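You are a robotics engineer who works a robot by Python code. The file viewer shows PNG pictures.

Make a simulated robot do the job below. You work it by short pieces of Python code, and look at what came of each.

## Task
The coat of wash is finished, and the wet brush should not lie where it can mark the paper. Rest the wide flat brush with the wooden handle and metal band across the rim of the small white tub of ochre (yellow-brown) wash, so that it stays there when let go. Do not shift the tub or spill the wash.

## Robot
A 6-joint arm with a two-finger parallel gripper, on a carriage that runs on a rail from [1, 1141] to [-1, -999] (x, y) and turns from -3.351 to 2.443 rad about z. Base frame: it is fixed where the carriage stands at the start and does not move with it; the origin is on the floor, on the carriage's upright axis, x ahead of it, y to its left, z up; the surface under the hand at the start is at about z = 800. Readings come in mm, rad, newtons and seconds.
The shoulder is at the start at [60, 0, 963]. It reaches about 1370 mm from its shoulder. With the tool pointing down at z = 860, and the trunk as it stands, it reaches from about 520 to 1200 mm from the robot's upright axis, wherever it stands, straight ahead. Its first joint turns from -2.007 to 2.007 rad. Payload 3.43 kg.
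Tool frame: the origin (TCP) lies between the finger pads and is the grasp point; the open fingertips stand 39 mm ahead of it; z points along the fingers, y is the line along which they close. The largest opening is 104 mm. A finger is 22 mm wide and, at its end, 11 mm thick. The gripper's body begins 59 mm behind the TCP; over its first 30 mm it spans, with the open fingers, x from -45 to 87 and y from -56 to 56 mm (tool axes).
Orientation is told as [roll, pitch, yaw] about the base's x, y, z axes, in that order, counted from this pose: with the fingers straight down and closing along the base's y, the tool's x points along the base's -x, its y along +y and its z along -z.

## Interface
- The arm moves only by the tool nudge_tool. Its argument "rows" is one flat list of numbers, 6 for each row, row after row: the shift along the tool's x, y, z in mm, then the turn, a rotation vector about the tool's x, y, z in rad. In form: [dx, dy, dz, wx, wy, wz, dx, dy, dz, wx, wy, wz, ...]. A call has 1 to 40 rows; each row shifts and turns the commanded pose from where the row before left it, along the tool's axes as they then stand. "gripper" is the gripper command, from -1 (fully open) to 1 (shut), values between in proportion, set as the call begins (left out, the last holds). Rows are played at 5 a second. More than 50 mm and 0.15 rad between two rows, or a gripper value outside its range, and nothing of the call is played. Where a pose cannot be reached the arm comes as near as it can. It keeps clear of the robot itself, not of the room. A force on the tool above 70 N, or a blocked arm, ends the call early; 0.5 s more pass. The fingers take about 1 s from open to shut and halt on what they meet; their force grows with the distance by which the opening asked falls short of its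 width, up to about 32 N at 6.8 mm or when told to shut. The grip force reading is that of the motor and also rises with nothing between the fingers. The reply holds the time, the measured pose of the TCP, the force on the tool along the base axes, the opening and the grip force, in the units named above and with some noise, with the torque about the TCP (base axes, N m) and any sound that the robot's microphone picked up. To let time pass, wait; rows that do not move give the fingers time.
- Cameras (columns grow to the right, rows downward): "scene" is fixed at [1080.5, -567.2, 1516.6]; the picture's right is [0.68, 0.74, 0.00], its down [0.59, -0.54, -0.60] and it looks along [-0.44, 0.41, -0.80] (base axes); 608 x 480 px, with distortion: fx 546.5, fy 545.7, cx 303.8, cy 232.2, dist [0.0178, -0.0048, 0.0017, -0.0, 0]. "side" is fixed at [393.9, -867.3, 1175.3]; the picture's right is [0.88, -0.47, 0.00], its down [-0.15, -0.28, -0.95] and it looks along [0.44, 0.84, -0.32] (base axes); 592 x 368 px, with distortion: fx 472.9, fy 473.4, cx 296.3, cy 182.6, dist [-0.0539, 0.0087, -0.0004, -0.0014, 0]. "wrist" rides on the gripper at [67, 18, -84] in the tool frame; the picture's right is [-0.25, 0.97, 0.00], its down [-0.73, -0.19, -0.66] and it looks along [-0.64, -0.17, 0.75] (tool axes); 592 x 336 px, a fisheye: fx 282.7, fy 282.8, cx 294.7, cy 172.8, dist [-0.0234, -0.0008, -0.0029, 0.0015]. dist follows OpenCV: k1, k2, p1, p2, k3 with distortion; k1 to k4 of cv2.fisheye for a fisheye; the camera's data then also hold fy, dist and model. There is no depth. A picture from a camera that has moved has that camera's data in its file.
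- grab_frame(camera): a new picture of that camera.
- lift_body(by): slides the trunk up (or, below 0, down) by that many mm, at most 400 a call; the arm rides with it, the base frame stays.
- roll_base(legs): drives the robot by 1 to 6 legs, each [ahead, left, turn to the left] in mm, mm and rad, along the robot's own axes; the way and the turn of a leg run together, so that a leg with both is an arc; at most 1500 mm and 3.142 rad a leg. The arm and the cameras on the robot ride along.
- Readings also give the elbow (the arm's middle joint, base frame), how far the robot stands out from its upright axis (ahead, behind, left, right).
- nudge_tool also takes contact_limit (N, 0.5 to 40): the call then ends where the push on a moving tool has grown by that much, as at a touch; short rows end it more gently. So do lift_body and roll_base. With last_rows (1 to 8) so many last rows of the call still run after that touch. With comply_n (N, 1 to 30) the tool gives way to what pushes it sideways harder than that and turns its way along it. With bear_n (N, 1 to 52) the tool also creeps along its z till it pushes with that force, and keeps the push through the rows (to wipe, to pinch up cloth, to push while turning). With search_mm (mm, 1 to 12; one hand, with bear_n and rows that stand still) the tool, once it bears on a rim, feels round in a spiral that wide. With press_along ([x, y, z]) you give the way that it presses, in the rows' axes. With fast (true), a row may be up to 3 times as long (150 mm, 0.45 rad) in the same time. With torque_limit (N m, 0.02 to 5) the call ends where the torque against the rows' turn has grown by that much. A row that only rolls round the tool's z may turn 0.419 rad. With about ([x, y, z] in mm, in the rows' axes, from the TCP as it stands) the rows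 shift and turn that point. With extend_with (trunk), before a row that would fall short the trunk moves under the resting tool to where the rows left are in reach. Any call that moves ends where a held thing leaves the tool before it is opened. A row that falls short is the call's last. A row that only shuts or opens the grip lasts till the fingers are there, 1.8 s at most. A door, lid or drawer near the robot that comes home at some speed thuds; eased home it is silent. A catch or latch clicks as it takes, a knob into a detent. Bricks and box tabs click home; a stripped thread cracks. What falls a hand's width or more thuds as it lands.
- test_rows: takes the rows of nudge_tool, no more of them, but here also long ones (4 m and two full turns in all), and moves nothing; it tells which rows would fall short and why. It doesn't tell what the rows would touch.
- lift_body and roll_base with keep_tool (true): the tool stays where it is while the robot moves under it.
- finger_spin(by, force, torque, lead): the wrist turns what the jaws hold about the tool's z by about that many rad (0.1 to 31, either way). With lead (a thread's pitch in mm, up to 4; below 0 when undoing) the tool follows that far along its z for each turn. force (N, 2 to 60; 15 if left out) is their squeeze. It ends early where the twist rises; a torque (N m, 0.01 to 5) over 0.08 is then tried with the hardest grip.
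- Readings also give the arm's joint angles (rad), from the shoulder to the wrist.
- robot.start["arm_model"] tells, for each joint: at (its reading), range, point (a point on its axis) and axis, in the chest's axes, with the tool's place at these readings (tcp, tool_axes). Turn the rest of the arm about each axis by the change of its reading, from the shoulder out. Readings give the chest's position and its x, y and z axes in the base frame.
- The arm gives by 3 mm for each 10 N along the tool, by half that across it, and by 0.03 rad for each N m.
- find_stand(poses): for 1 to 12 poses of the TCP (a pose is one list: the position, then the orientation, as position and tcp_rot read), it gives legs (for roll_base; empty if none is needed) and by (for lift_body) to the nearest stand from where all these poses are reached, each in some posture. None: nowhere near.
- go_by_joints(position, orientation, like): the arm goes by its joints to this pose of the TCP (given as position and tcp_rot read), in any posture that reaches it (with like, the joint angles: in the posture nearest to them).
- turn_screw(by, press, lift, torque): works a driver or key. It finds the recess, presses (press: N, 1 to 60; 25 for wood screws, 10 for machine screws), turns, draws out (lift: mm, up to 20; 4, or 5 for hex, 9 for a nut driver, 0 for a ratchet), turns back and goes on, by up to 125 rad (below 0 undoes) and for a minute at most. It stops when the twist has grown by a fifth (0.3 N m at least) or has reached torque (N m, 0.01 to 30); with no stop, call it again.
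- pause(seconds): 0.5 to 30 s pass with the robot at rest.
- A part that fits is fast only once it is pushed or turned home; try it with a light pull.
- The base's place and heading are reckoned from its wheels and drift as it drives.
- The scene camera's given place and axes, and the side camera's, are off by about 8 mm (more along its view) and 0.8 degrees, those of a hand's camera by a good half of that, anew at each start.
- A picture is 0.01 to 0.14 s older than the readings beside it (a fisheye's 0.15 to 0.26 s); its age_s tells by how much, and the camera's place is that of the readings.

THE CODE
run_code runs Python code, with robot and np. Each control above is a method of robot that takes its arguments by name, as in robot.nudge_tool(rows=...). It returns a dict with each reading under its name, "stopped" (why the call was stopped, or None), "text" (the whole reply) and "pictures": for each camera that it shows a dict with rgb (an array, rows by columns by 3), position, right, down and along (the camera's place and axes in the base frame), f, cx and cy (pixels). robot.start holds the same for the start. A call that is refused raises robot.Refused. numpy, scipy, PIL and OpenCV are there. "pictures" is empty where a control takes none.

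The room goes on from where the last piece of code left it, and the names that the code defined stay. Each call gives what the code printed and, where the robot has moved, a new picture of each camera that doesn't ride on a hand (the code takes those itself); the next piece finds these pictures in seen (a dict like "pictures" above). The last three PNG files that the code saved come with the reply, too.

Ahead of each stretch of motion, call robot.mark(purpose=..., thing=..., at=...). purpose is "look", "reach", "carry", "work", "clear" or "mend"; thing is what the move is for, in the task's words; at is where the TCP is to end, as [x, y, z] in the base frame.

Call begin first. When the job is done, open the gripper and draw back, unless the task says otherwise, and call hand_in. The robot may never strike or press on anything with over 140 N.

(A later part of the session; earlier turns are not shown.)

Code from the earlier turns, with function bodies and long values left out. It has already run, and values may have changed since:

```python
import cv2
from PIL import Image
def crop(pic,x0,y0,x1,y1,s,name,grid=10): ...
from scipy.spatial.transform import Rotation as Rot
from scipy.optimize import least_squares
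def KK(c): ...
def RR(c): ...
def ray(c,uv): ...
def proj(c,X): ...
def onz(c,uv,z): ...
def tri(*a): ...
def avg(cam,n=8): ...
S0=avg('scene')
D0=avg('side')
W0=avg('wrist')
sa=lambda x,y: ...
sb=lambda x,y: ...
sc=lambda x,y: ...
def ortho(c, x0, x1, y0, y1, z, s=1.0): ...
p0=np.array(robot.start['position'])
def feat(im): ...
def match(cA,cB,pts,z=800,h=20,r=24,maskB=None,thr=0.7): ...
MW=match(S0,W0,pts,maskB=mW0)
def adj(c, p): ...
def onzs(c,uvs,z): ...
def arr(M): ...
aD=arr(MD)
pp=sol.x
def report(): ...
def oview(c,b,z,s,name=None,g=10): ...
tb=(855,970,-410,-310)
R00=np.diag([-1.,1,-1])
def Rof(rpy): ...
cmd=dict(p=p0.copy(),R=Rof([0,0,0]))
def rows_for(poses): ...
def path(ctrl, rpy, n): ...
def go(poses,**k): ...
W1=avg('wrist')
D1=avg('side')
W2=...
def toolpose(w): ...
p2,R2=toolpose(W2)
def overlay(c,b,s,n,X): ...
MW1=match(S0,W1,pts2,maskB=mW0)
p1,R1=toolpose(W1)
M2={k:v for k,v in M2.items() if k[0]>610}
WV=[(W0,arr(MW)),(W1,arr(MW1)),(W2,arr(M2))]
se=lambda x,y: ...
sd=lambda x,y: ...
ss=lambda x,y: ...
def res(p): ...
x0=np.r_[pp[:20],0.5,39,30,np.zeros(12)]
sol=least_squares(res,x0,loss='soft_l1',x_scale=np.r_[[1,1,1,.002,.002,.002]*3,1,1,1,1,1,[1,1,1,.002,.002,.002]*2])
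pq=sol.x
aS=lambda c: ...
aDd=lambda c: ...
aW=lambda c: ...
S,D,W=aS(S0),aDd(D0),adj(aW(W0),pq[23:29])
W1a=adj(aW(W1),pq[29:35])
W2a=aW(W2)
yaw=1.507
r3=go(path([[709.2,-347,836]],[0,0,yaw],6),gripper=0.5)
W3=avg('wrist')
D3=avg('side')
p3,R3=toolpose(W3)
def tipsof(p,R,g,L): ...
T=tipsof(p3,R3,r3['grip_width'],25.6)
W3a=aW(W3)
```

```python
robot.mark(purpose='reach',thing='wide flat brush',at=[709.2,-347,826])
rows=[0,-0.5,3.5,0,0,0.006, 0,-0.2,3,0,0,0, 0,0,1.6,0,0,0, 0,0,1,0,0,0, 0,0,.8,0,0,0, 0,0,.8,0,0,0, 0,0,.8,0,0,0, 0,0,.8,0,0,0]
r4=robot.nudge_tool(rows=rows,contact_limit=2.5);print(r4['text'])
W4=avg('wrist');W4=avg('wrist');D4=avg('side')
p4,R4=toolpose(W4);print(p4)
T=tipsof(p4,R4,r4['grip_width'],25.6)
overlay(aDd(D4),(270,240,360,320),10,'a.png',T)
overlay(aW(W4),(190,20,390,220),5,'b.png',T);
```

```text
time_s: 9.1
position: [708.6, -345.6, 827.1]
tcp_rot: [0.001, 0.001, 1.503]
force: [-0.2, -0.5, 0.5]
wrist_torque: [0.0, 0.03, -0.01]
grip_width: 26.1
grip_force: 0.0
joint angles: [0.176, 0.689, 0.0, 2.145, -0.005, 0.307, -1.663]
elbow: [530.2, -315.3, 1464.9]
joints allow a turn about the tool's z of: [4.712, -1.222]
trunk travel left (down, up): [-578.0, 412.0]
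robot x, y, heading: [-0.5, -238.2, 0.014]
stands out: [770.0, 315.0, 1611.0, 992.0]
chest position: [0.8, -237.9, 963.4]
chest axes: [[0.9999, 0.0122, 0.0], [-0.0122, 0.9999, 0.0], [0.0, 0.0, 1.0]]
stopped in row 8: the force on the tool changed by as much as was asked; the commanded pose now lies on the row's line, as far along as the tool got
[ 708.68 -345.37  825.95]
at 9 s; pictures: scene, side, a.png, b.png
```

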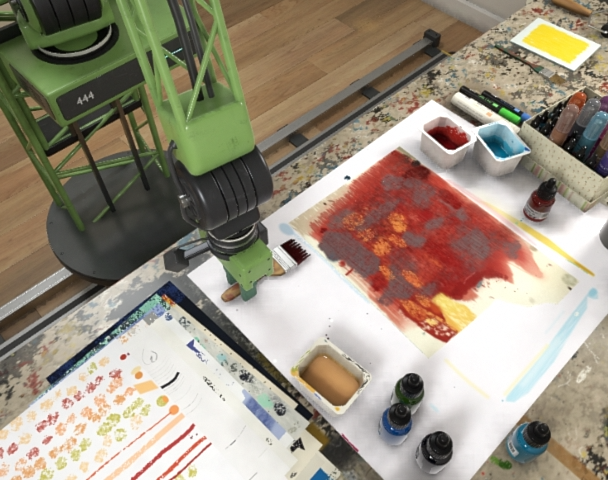

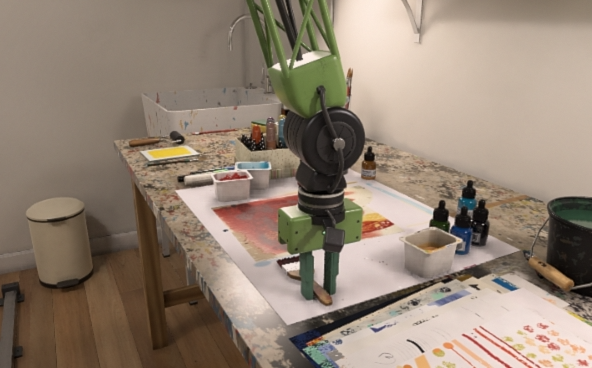

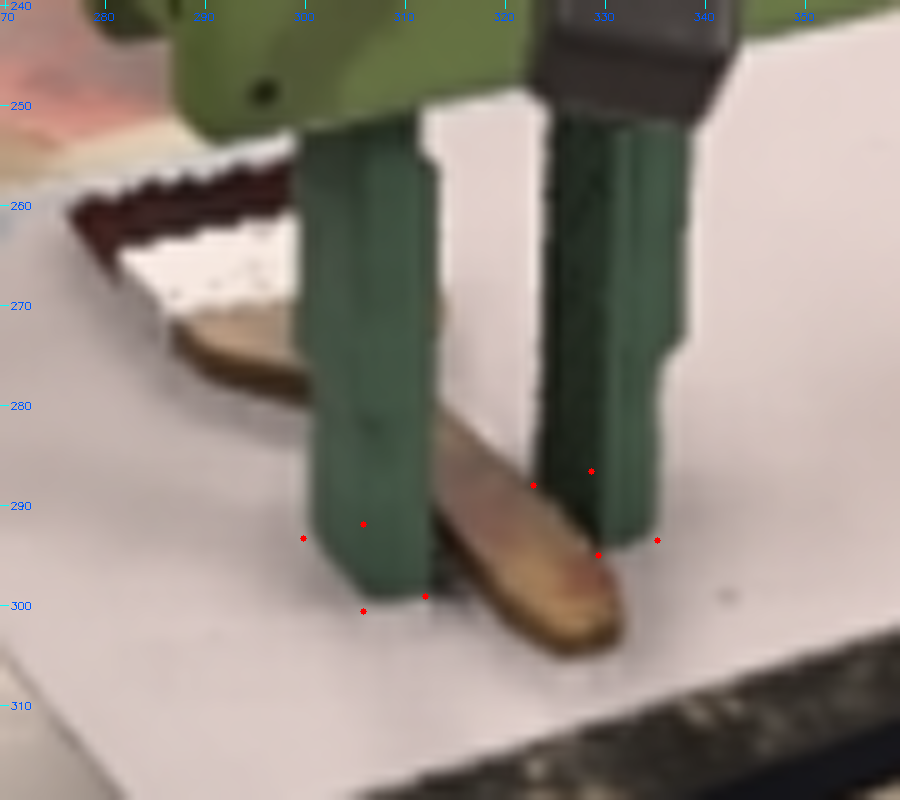

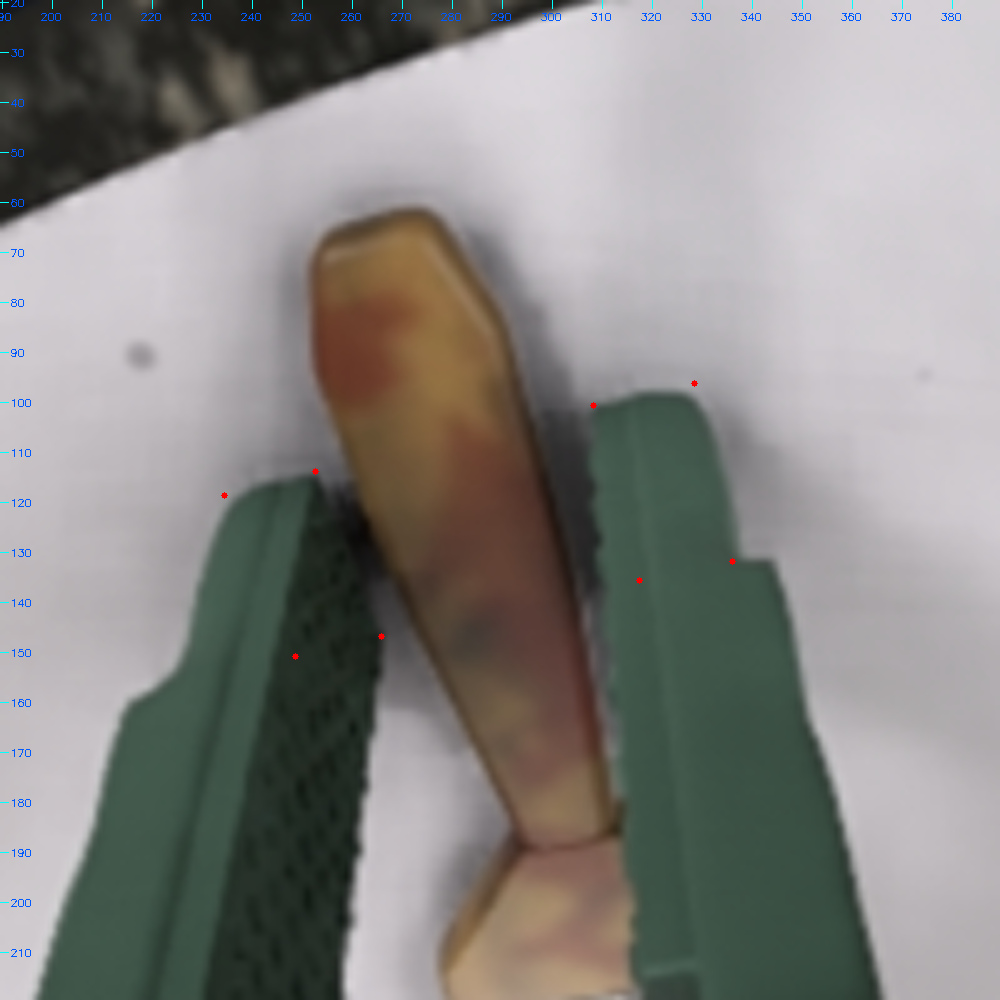

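```python
robot.mark(purpose='reach',thing='wide flat brush',at=[709,-346,825.3])
r=robot.nudge_tool(rows=[0,0,1.2,0,0,0],gripper=0.60);print(r['position'],r['force'],r['grip_width'],r['stopped'])
r5=robot.nudge_tool(rows=[0]*6,gripper=1);print(r5['text'])
W5=avg('wrist');W5=avg('wrist');D5=avg('side');S5=avg('scene')
p5,R5=toolpose(W5);print(p5)
T=tipsof(p5,R5,r5['grip_width'],24)
overlay(aDd(D5),(270,240,360,320),10,'a.png',T)
overlay(aW(W5),(190,40,390,250),5,'b.png',T);
```

```text
[709.5, -344.8, 825.0] [0.1, -0.2, 0.4] 21.0 None
time_s: 10.4
position: [709.5, -344.8, 824.9]
tcp_rot: [0.001, 0.001, 1.503]
force: [0.0, -0.2, 0.0]
mean force: [-0.2, 0.24, 0.52]
wrist_torque: [-0.01, 0.02, 0.04]
grip_width: 17.9
grip_force: 31.8
joint angles: [0.176, 0.691, 0.0, 2.145, -0.007, 0.307, -1.662]
elbow: [529.1, -316.6, 1464.9]
joints allow a turn about the tool's z of: [4.712, -1.222]
trunk travel left (down, up): [-578.0, 412.0]
robot x, y, heading: [-0.5, -238.2, 0.014]
stands out: [770.0, 315.0, 1611.0, 992.0]
chest position: [0.8, -237.9, 963.4]
chest axes: [[0.9999, 0.0122, 0.0], [-0.0122, 0.9999, 0.0], [0.0, 0.0, 1.0]]
[ 709.59 -344.07  824.63]
at 10 s; pictures: scene, side, a.png, b.png
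```

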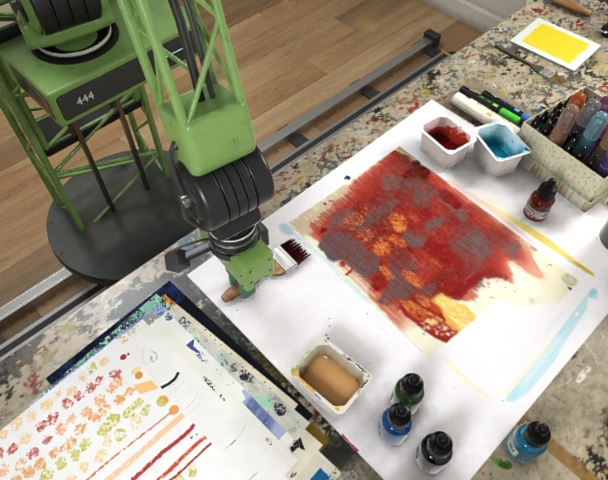

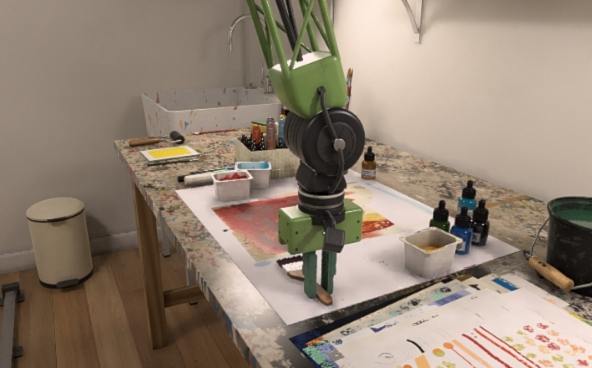

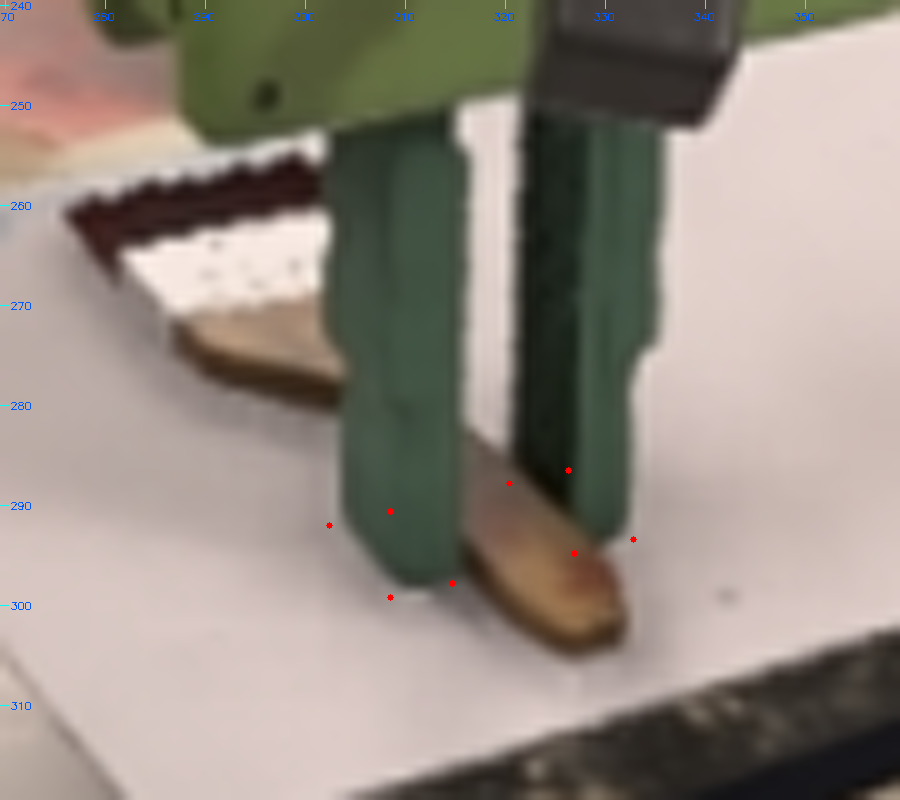

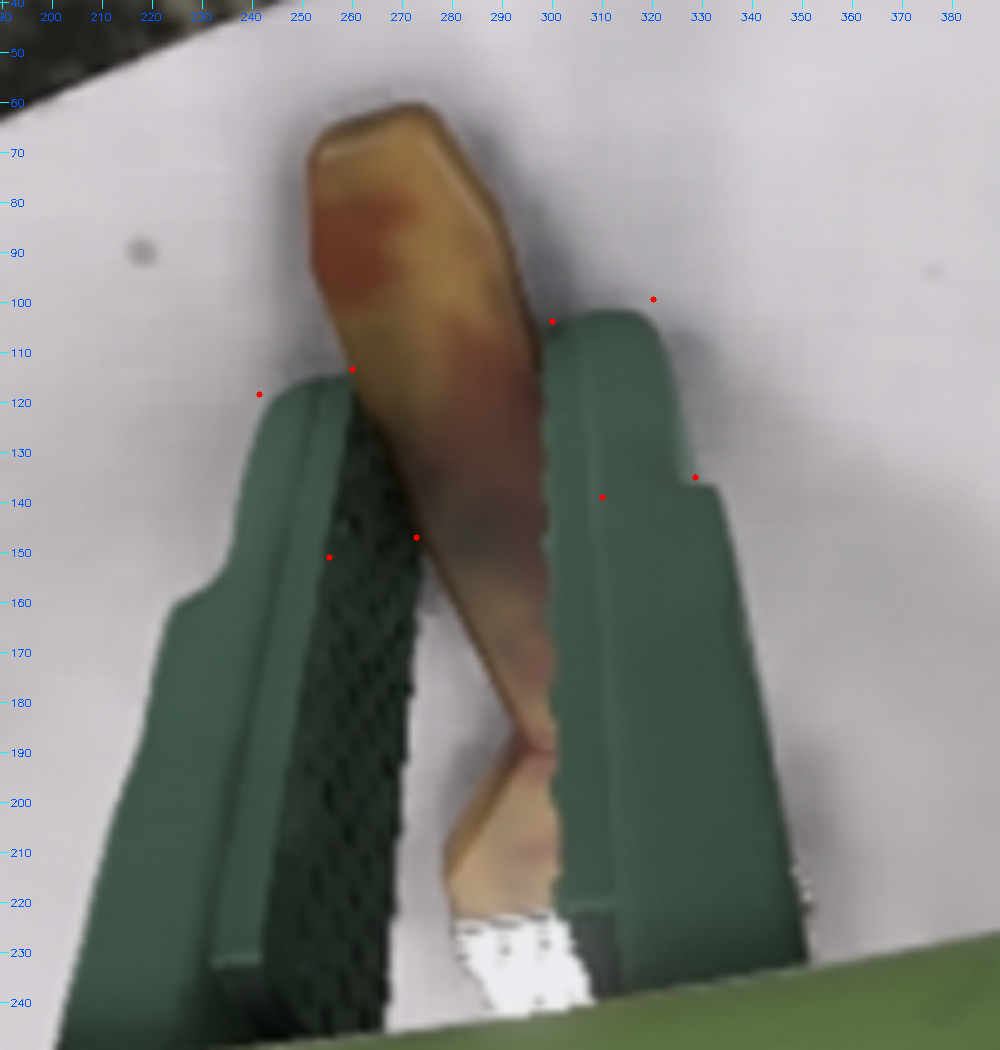

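```python
cmd['p']=np.array([709.4,-345.0,824.9]);cmd['R']=Rof([0.001,0.001,1.505])
robot.mark(purpose='carry',thing='wide flat brush',at=[914,-410,876])
r6=go(path([[709.4,-345,865],[728,-351,888]],[0,0,1.52],7))
W6=avg('wrist');W6=avg('wrist');D6=avg('side');S6=avg('scene')
p6,R6=toolpose(W6);print(p6)
Bw=np.array([[707.6,-381,804],[712,-308,806],[691.5,-278.4,807.7],[734.8,-282,807.7],[692.5,-254.7,807.5],[736.3,-258.3,807.5],[695,-231,805],[738,-232.5,805]])
Bt=(Bw-np.array([709.5,-344.6,824.8]))@R5
print(Bt)
overlay(aDd(D6),(270,200,380,290),9,'a.png',p6+Bt@R6.T)
overlay(aW(W6),(190,40,390,250),5,'b.png',p6+Bt@R6.T)
overlay(aS(S6),(200,220,330,330),7,'c.png',p6+Bt@R6.T);
```

```text
time_s: 12.3
position: [728.7, -351.8, 889.9]
tcp_rot: [-0.003, -0.006, 1.524]
force: [-0.6, 0.4, 0.6]
wrist_torque: [0.02, 0.0, 0.01]
grip_width: 17.9
grip_force: 31.9
joint angles: [0.185, 0.618, 0.0, 2.079, 0.012, 0.443, -1.705]
elbow: [488.5, -309.1, 1499.1]
joints allow a turn about the tool's z of: [4.712, -1.222]
trunk travel left (down, up): [-578.0, 412.0]
robot x, y, heading: [-0.5, -238.2, 0.014]
stands out: [792.0, 315.0, 1611.0, 992.0]
chest position: [0.7, -237.9, 963.4]
chest axes: [[0.9999, 0.0122, 0.0001], [-0.0122, 0.9999, 0.0], [-0.0001, 0.0, 1.0]]
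[ 729.41 -352.59  888.5 ]
[[  36.41   -0.58   20.87]
 [ -36.72   -0.12   18.73]
 [ -64.89   22.31   17.04]
 [ -64.17  -21.14   16.92]
 [ -88.61   22.88   17.2 ]
 [ -87.92  -21.06   17.08]
 [-112.42   21.96   19.65]
 [-113.78  -21.05   19.53]]
at 12 s; pictures: scene, side, a.png, b.png, c.png
```

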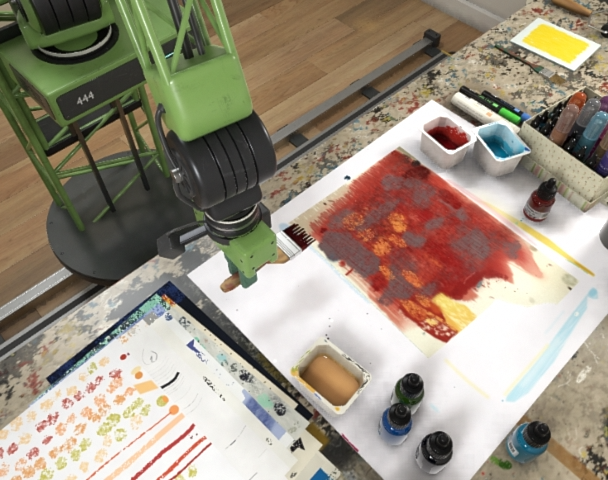

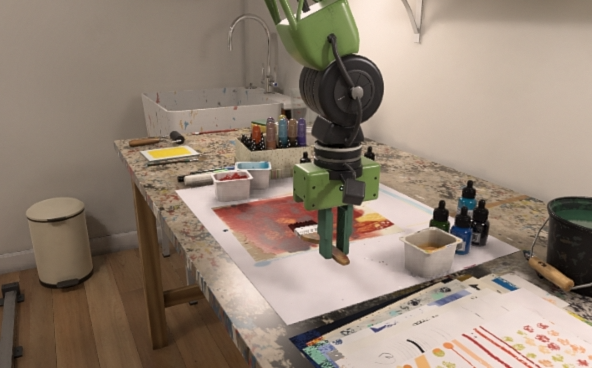

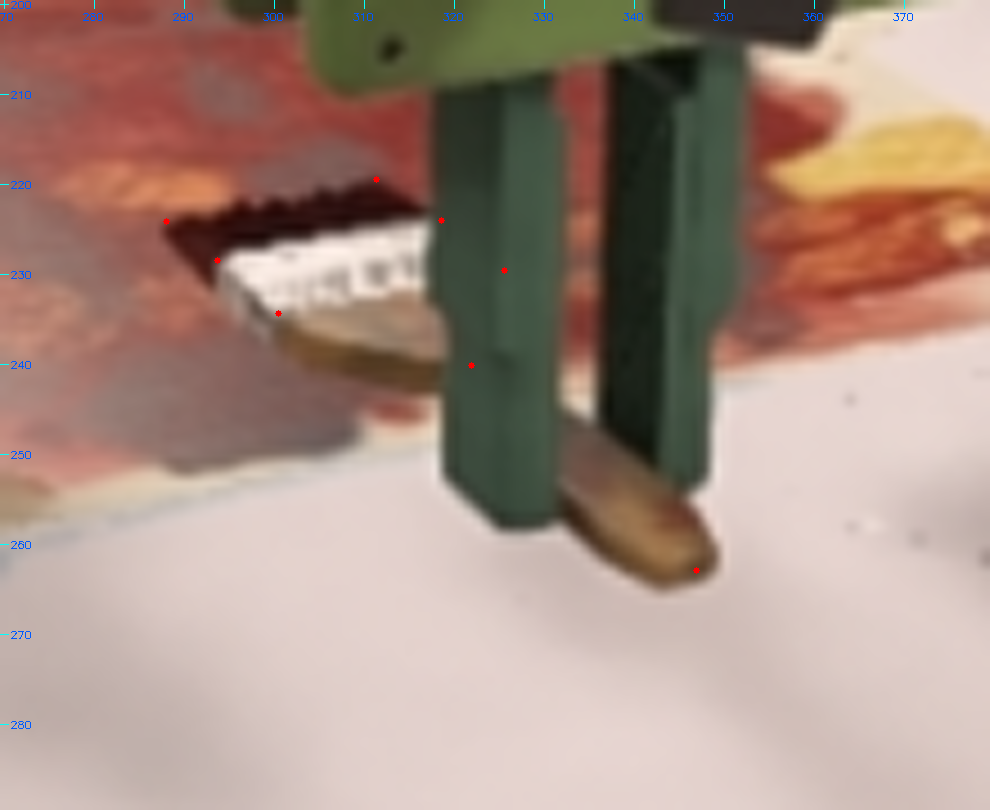

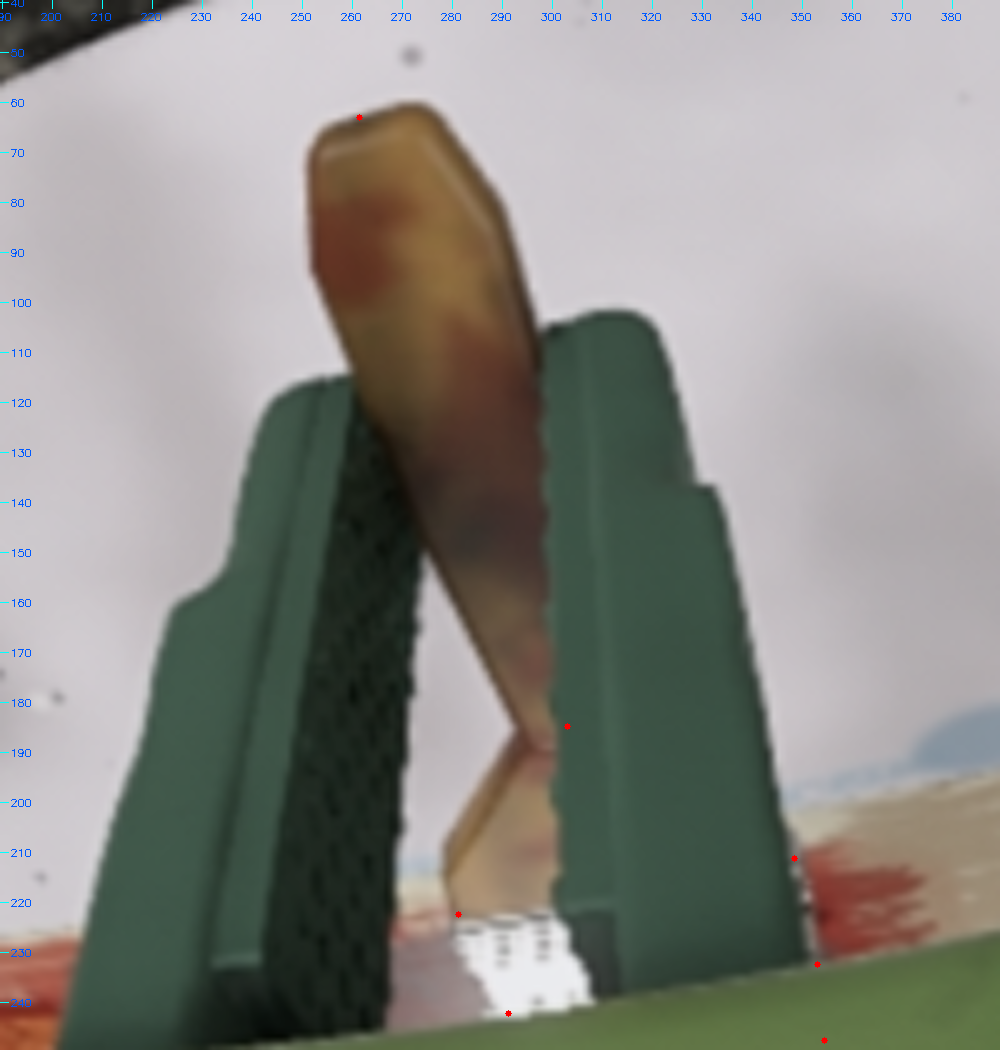

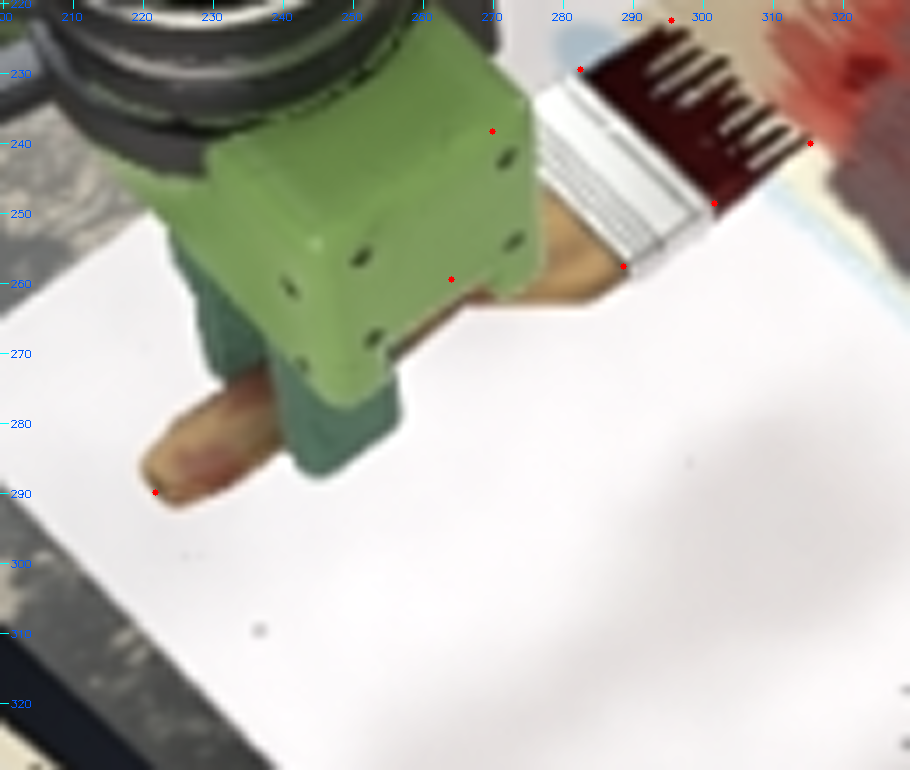

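```python
robot.mark(purpose='carry',thing='wide flat brush',at=[914,-410,876])
yaw2=np.radians(94.8)
r7=go(path([[765,-362,915],[914,-410,928],[914,-410,887]],[0,0,yaw2],13))
W7=avg('wrist');W7=avg('wrist');D7=avg('side');S7=avg('scene')
p7,R7=toolpose(W7);print(p7,Rot.from_matrix(R7@R00).as_euler('xyz')*1000)
tc=np.array([910,-359.6,851.8]);eu=np.array([np.cos(yaw2),np.sin(yaw2),0]);ev=np.array([eu[1],-eu[0],0])
rim=[tc+a*eu+b*ev for a in(-33.5,-28.3,28.3,33.5) for b in(-28,28)]
X=np.vstack([p7+Bt@R7.T,rim])
overlay(aDd(D7),(380,195,490,290),9,'a.png',X)
overlay(aW(W7),(150,30,430,260),4,'b.png',X)
overlay(aS(S7),(250,315,400,450),7,'c.png',X);
```

```text
time_s: 15.2
position: [914.5, -410.6, 889.9]
tcp_rot: [-0.005, 0.0, 1.656]
force: [-0.4, -0.5, -0.6]
wrist_torque: [0.02, 0.02, 0.0]
grip_width: 17.9
grip_force: 31.8
joint angles: [0.213, 0.798, 0.0, 1.604, 0.002, 0.737, -1.859]
elbow: [575.0, -341.8, 1411.6]
joints allow a turn about the tool's z of: [4.887, -1.047]
trunk travel left (down, up): [-578.0, 412.0]
robot x, y, heading: [-0.5, -238.2, 0.014]
stands out: [978.0, 315.0, 1611.0, 992.0]
chest position: [0.8, -237.9, 963.4]
chest axes: [[0.9999, 0.0122, 0.0], [-0.0122, 0.9999, 0.0], [0.0, 0.0, 1.0]]
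[ 914.12 -409.95  889.4 ] [  -3.56   -0.53 1657.15]
at 15 s; pictures: scene, side, a.png, b.png, c.png
```

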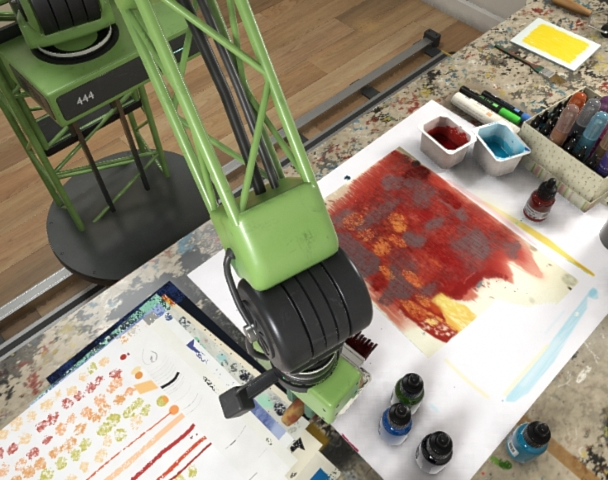

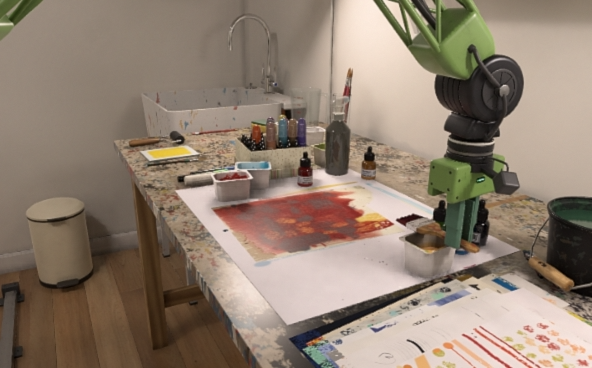

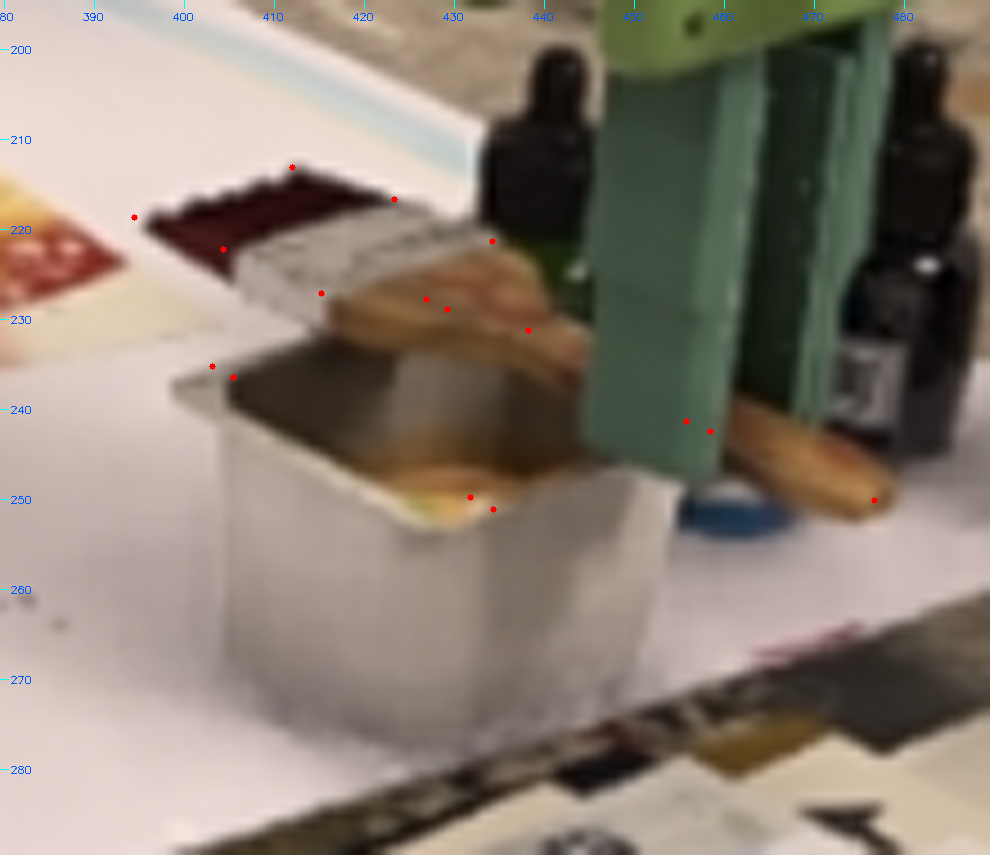

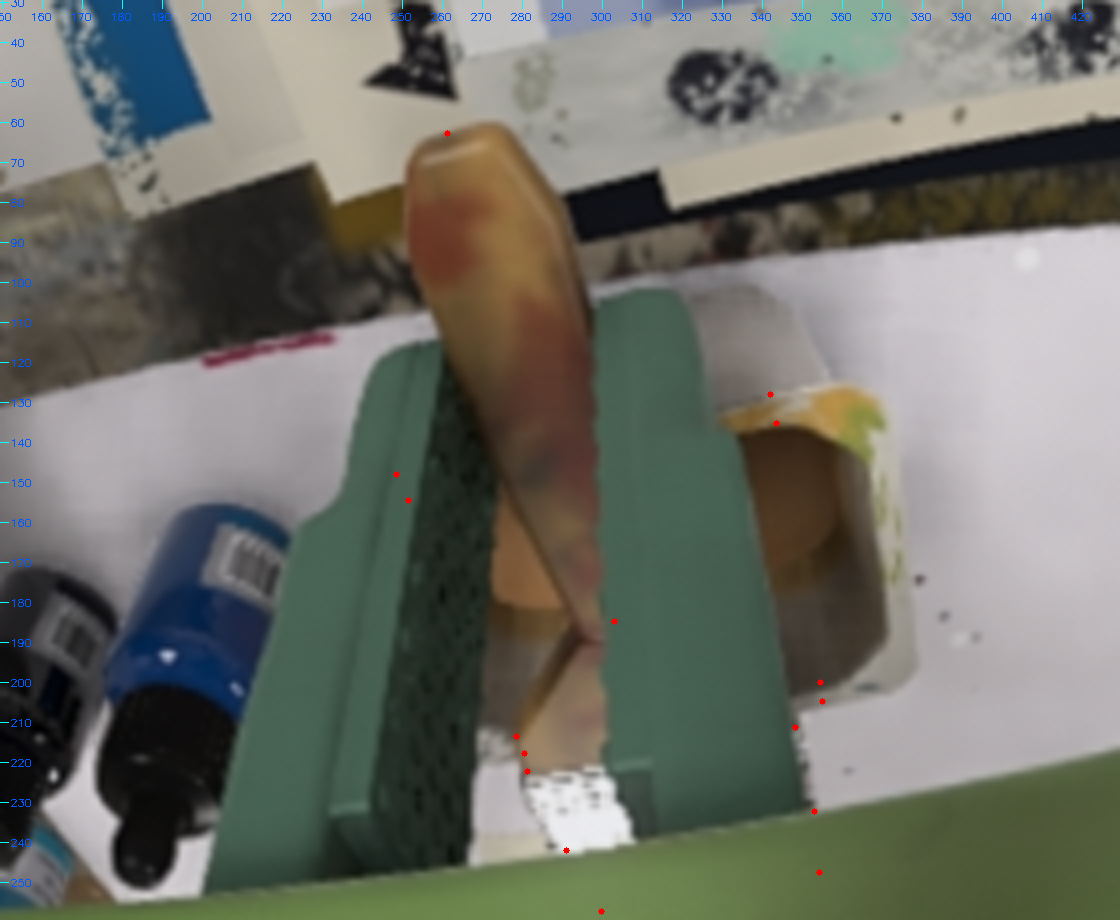

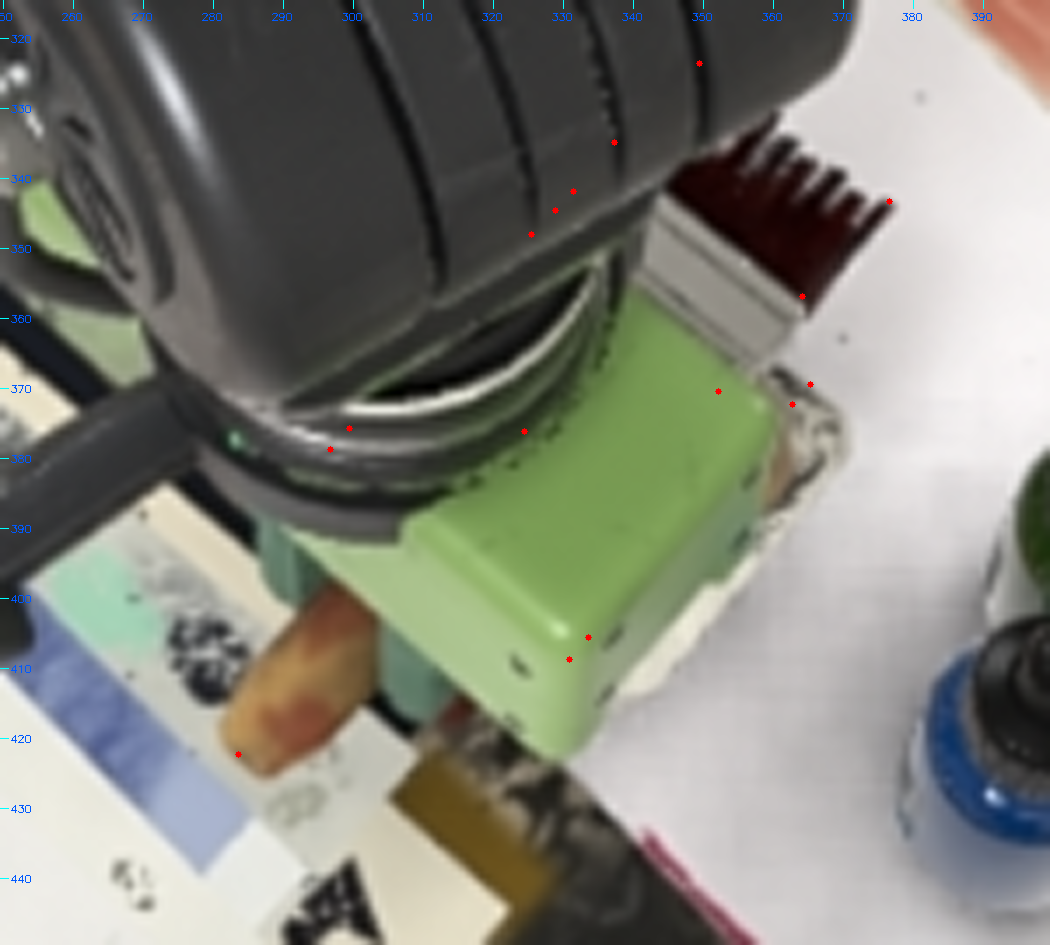

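```python
robot.mark(purpose='carry',thing='wide flat brush',at=[914,-410,875.5])
rows=[]
for d in (4,3.5,2.2,1.4,1,.8,.7,.6): rows+=[0,0,d,0,0,0]
r8=robot.nudge_tool(rows=rows,contact_limit=1.0);print(r8['text'])
W8=avg('wrist');W8=avg('wrist');D8=avg('side');S8=avg('scene')
p8,R8=toolpose(W8);print(p8,Rot.from_matrix(R8@R00).as_euler('xyz')*1000)
X=np.vstack([p8+Bt@R8.T,rim])
crop(D8,380,195,490,290,9,'a.png')
overlay(aW(W8),(150,30,430,260),4,'b.png',X)
crop(S8,250,315,400,450,7,'c.png');
```

```text
time_s: 17.0
position: [914.6, -411.2, 879.2]
tcp_rot: [-0.005, 0.0, 1.656]
force: [-0.3, -0.9, 0.0]
wrist_torque: [-0.02, 0.01, -0.02]
grip_width: 17.9
grip_force: 31.3
joint angles: [0.213, 0.808, 0.0, 1.607, 0.003, 0.719, -1.859]
elbow: [578.8, -344.5, 1405.2]
joints allow a turn about the tool's z of: [4.887, -1.047]
trunk travel left (down, up): [-578.0, 412.0]
robot x, y, heading: [-0.5, -238.2, 0.014]
stands out: [979.0, 315.0, 1611.0, 992.0]
chest position: [0.7, -237.9, 963.4]
chest axes: [[0.9999, 0.0122, 0.0], [-0.0122, 0.9999, 0.0], [0.0, 0.0, 1.0]]
stopped in row 6: the force on the tool changed by as much as was asked; the commanded pose now lies on the row's line, as far along as the tool got
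[ 914.39 -409.95  878.31] [  -4.85   -0.38 1657.71]
at 17 s; pictures: scene, side, a.png, b.png, c.png
```

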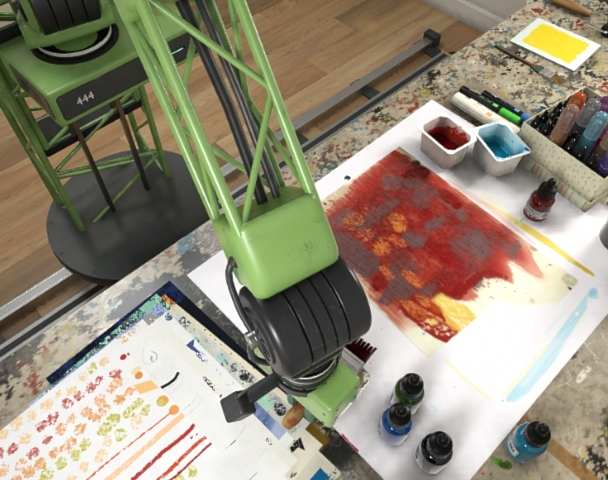

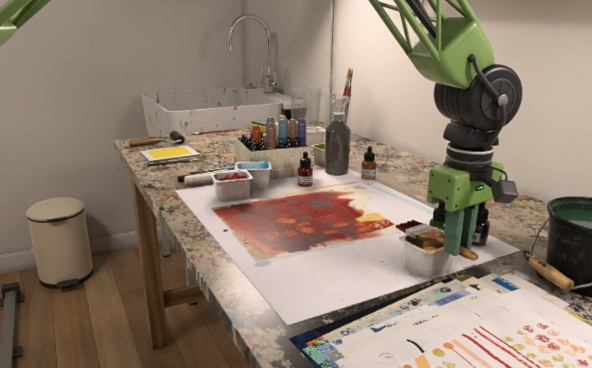

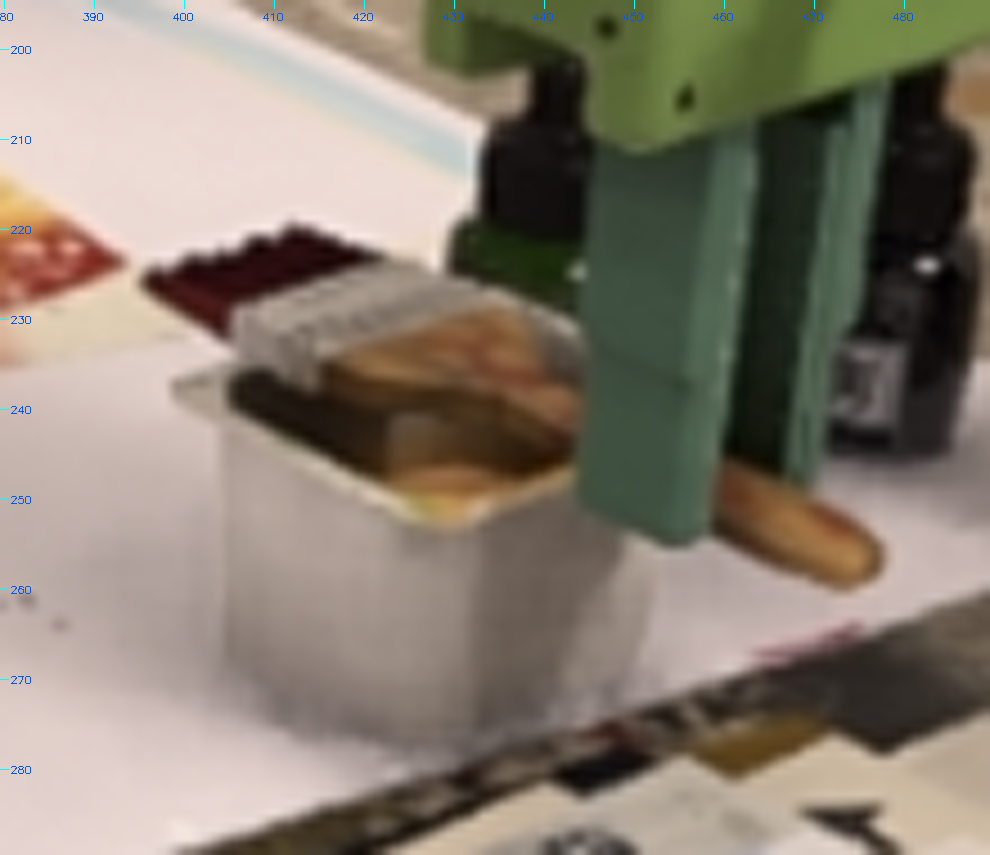

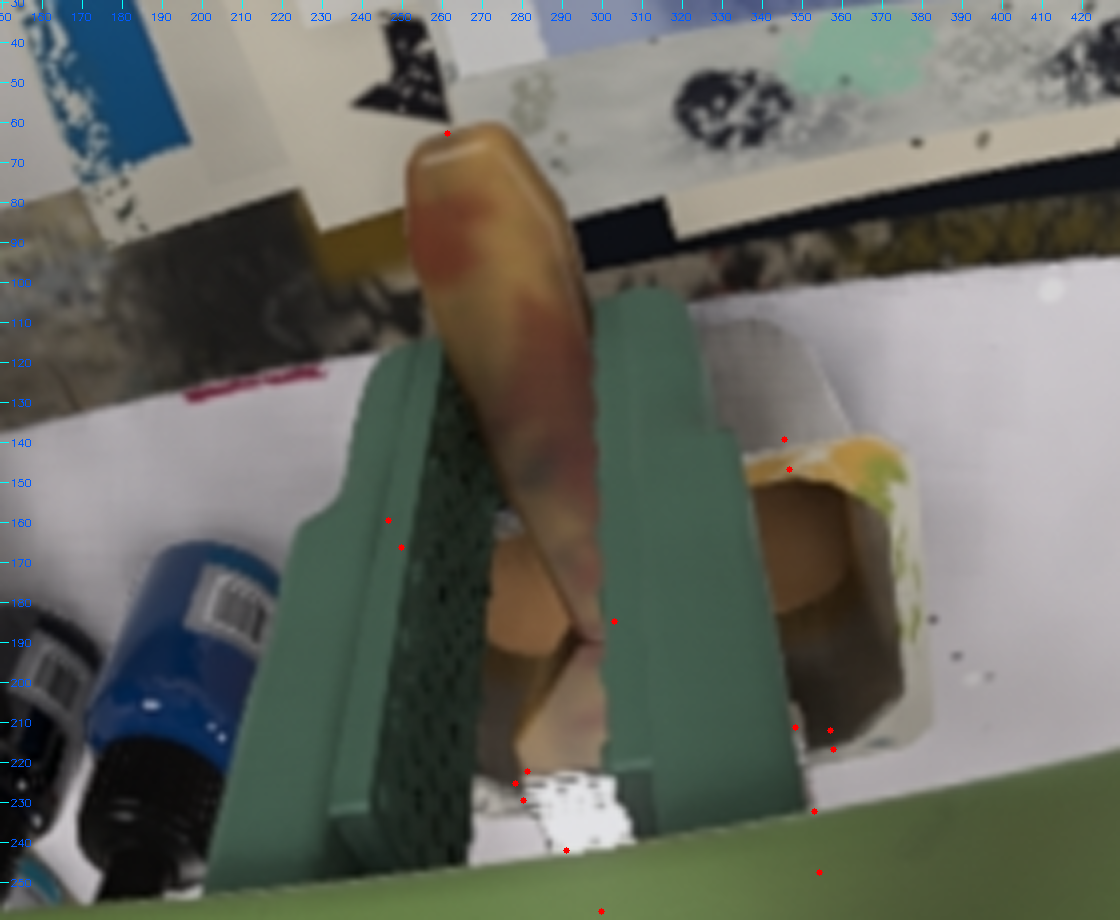

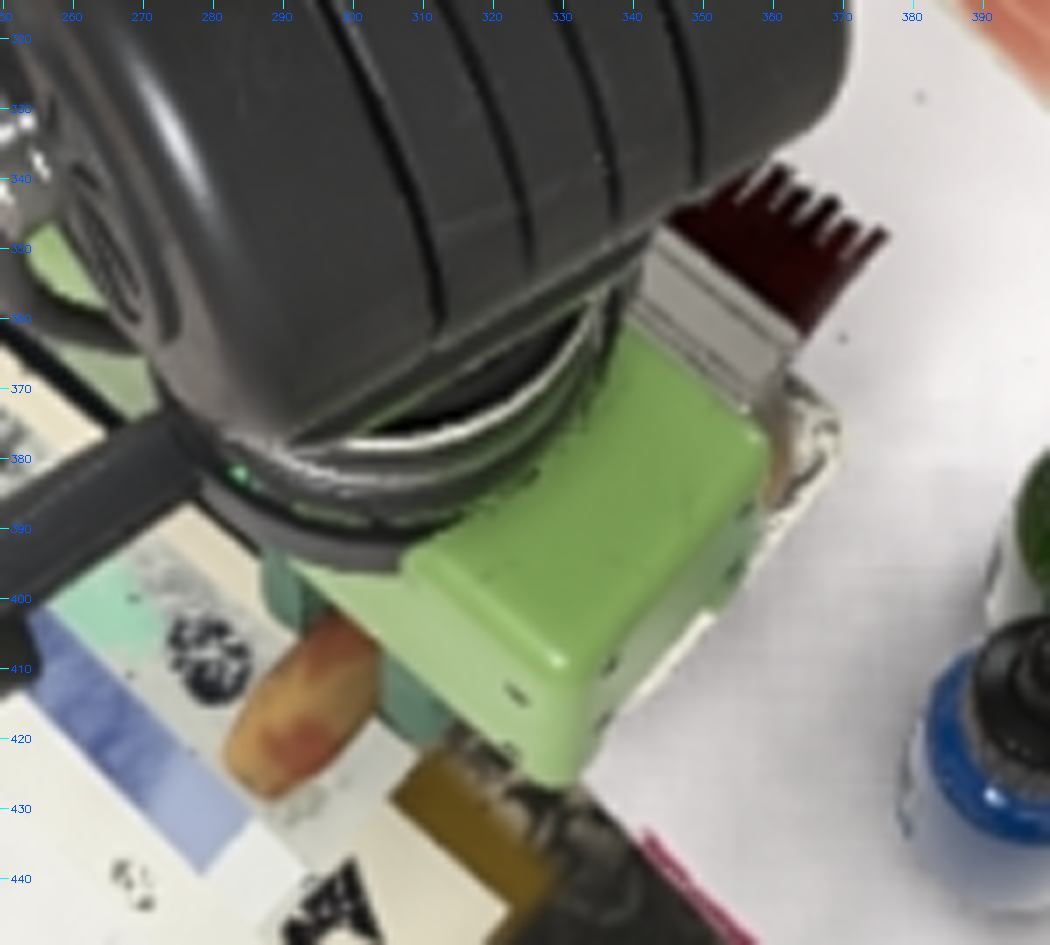

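```python
def shift(a,b,box):
    x0,y0,x1,y1=box
    f=lambda c:cv2.cvtColor(c['rgb'],cv2.COLOR_RGB2GRAY).astype(np.float32)
    M=np.array([[1,0,x0],[0,1,y0]],np.float32)
    cc,M=cv2.findTransformECC(f(a)[y0:y1,x0:x1].copy(),f(b),M,cv2.MOTION_TRANSLATION,(3,100,1e-5),None,1)
    return round(cc,2),M[:,2]-[x0,y0]
for n,w in(('6',W6),('7',W7),('8',W8)): print(n,shift(W5,w,(283,212,312,232)),shift(W5,w,(254,68,284,102)))
sf=lambda x,y:(150+x/4-.5,30+y/4-.5)
W8a=aW(W8)
print('grey spot',tri((W8a,sf(878,743)),(S,sa(603,580)),(D,sb(711,162))),tri((W8a,sf(878,743)),(S,sa(603,580))))
print('green spot',tri((W8a,sf(880,478)),(S,sa(447,722)),(D,sb(828,237))))
print('tub',shift(D0,D8,(396,236,440,280)))
Image.fromarray(np.hstack([oview(W8a,tb,852.3,6),oview(S,tb,852.3,6)])).save('a.png')
```

```text
6 (0.99, array([-0.24,  0.06])) (0.96, array([0.36, 0.41]))
7 (0.97, array([-0.29,  0.03])) (0.97, array([0.22, 0.05]))
8 (0.96, array([-0.01,  0.06])) (0.98, array([ 0.04, -0.11]))
grey spot (array([ 872.28, -333.19,  853.47]), array([1.6 , 0.8 , 1.01])) (array([ 873.02, -334.68,  856.33]), array([0.74, 0.74]))
green spot (array([ 872.38, -388.3 ,  851.2 ]), array([1.66, 0.88, 0.89]))
tub (0.81, array([-2.5 , -0.72]))
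at 17 s; pictures: a.png
```

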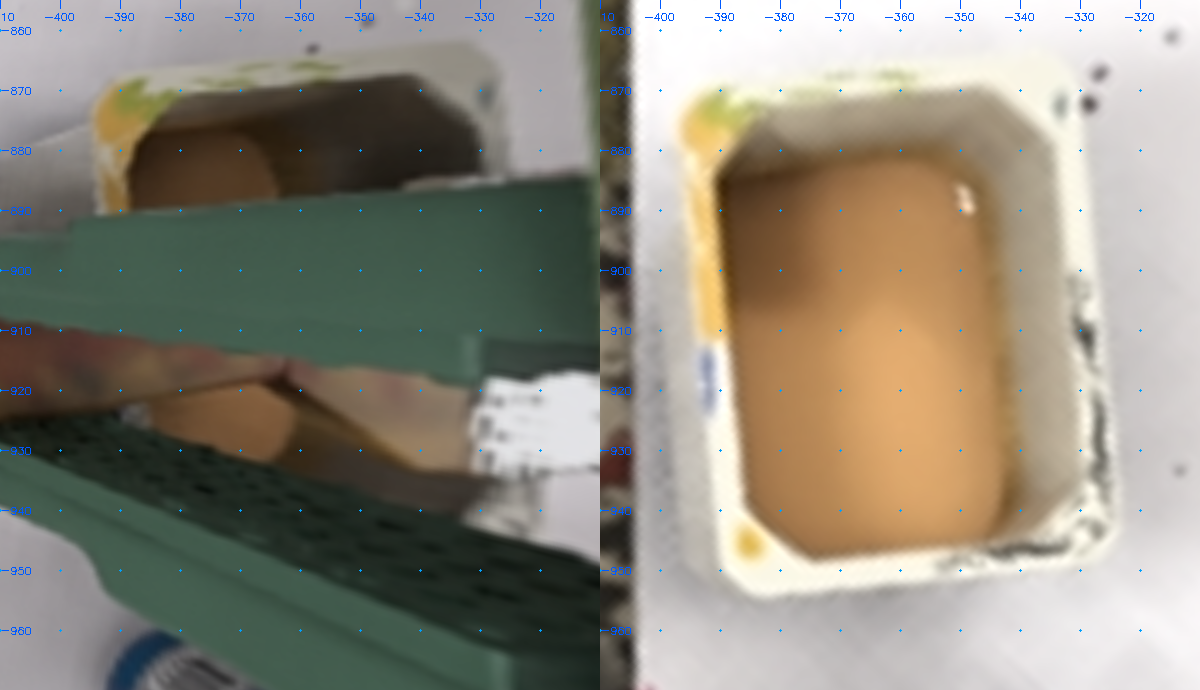

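```python
robot.mark(purpose='clear',thing='wide flat brush',at=[914.5,-410.5,878.3])
r9=robot.nudge_tool(rows=[0]*6,gripper=0.25);print(r9['text'])
W9=avg('wrist');W9=avg('wrist');D9=avg('side');S9=avg('scene')
crop(D9,380,195,490,290,9,'a.png')
crop(W9,150,30,430,260,4,'b.png');
```

```text
time_s: 17.6
position: [914.6, -411.2, 879.2]
tcp_rot: [-0.005, 0.0, 1.656]
force: [0.2, 0.6, -0.3]
mean force: [-0.06, 0.49, -0.16]
wrist_torque: [0.03, -0.02, 0.01]
grip_width: 38.2
grip_force: 0.2
joint angles: [0.213, 0.808, 0.0, 1.607, 0.003, 0.719, -1.859]
elbow: [578.8, -344.5, 1405.2]
joints allow a turn about the tool's z of: [4.887, -1.047]
trunk travel left (down, up): [-578.0, 412.0]
robot x, y, heading: [-0.5, -238.2, 0.014]
stands out: [979.0, 315.0, 1611.0, 992.0]
chest position: [0.8, -237.9, 963.4]
chest axes: [[0.9999, 0.0122, 0.0], [-0.0122, 0.9999, 0.0], [0.0, 0.0, 1.0]]
at 18 s; pictures: scene, side, a.png, b.png
```

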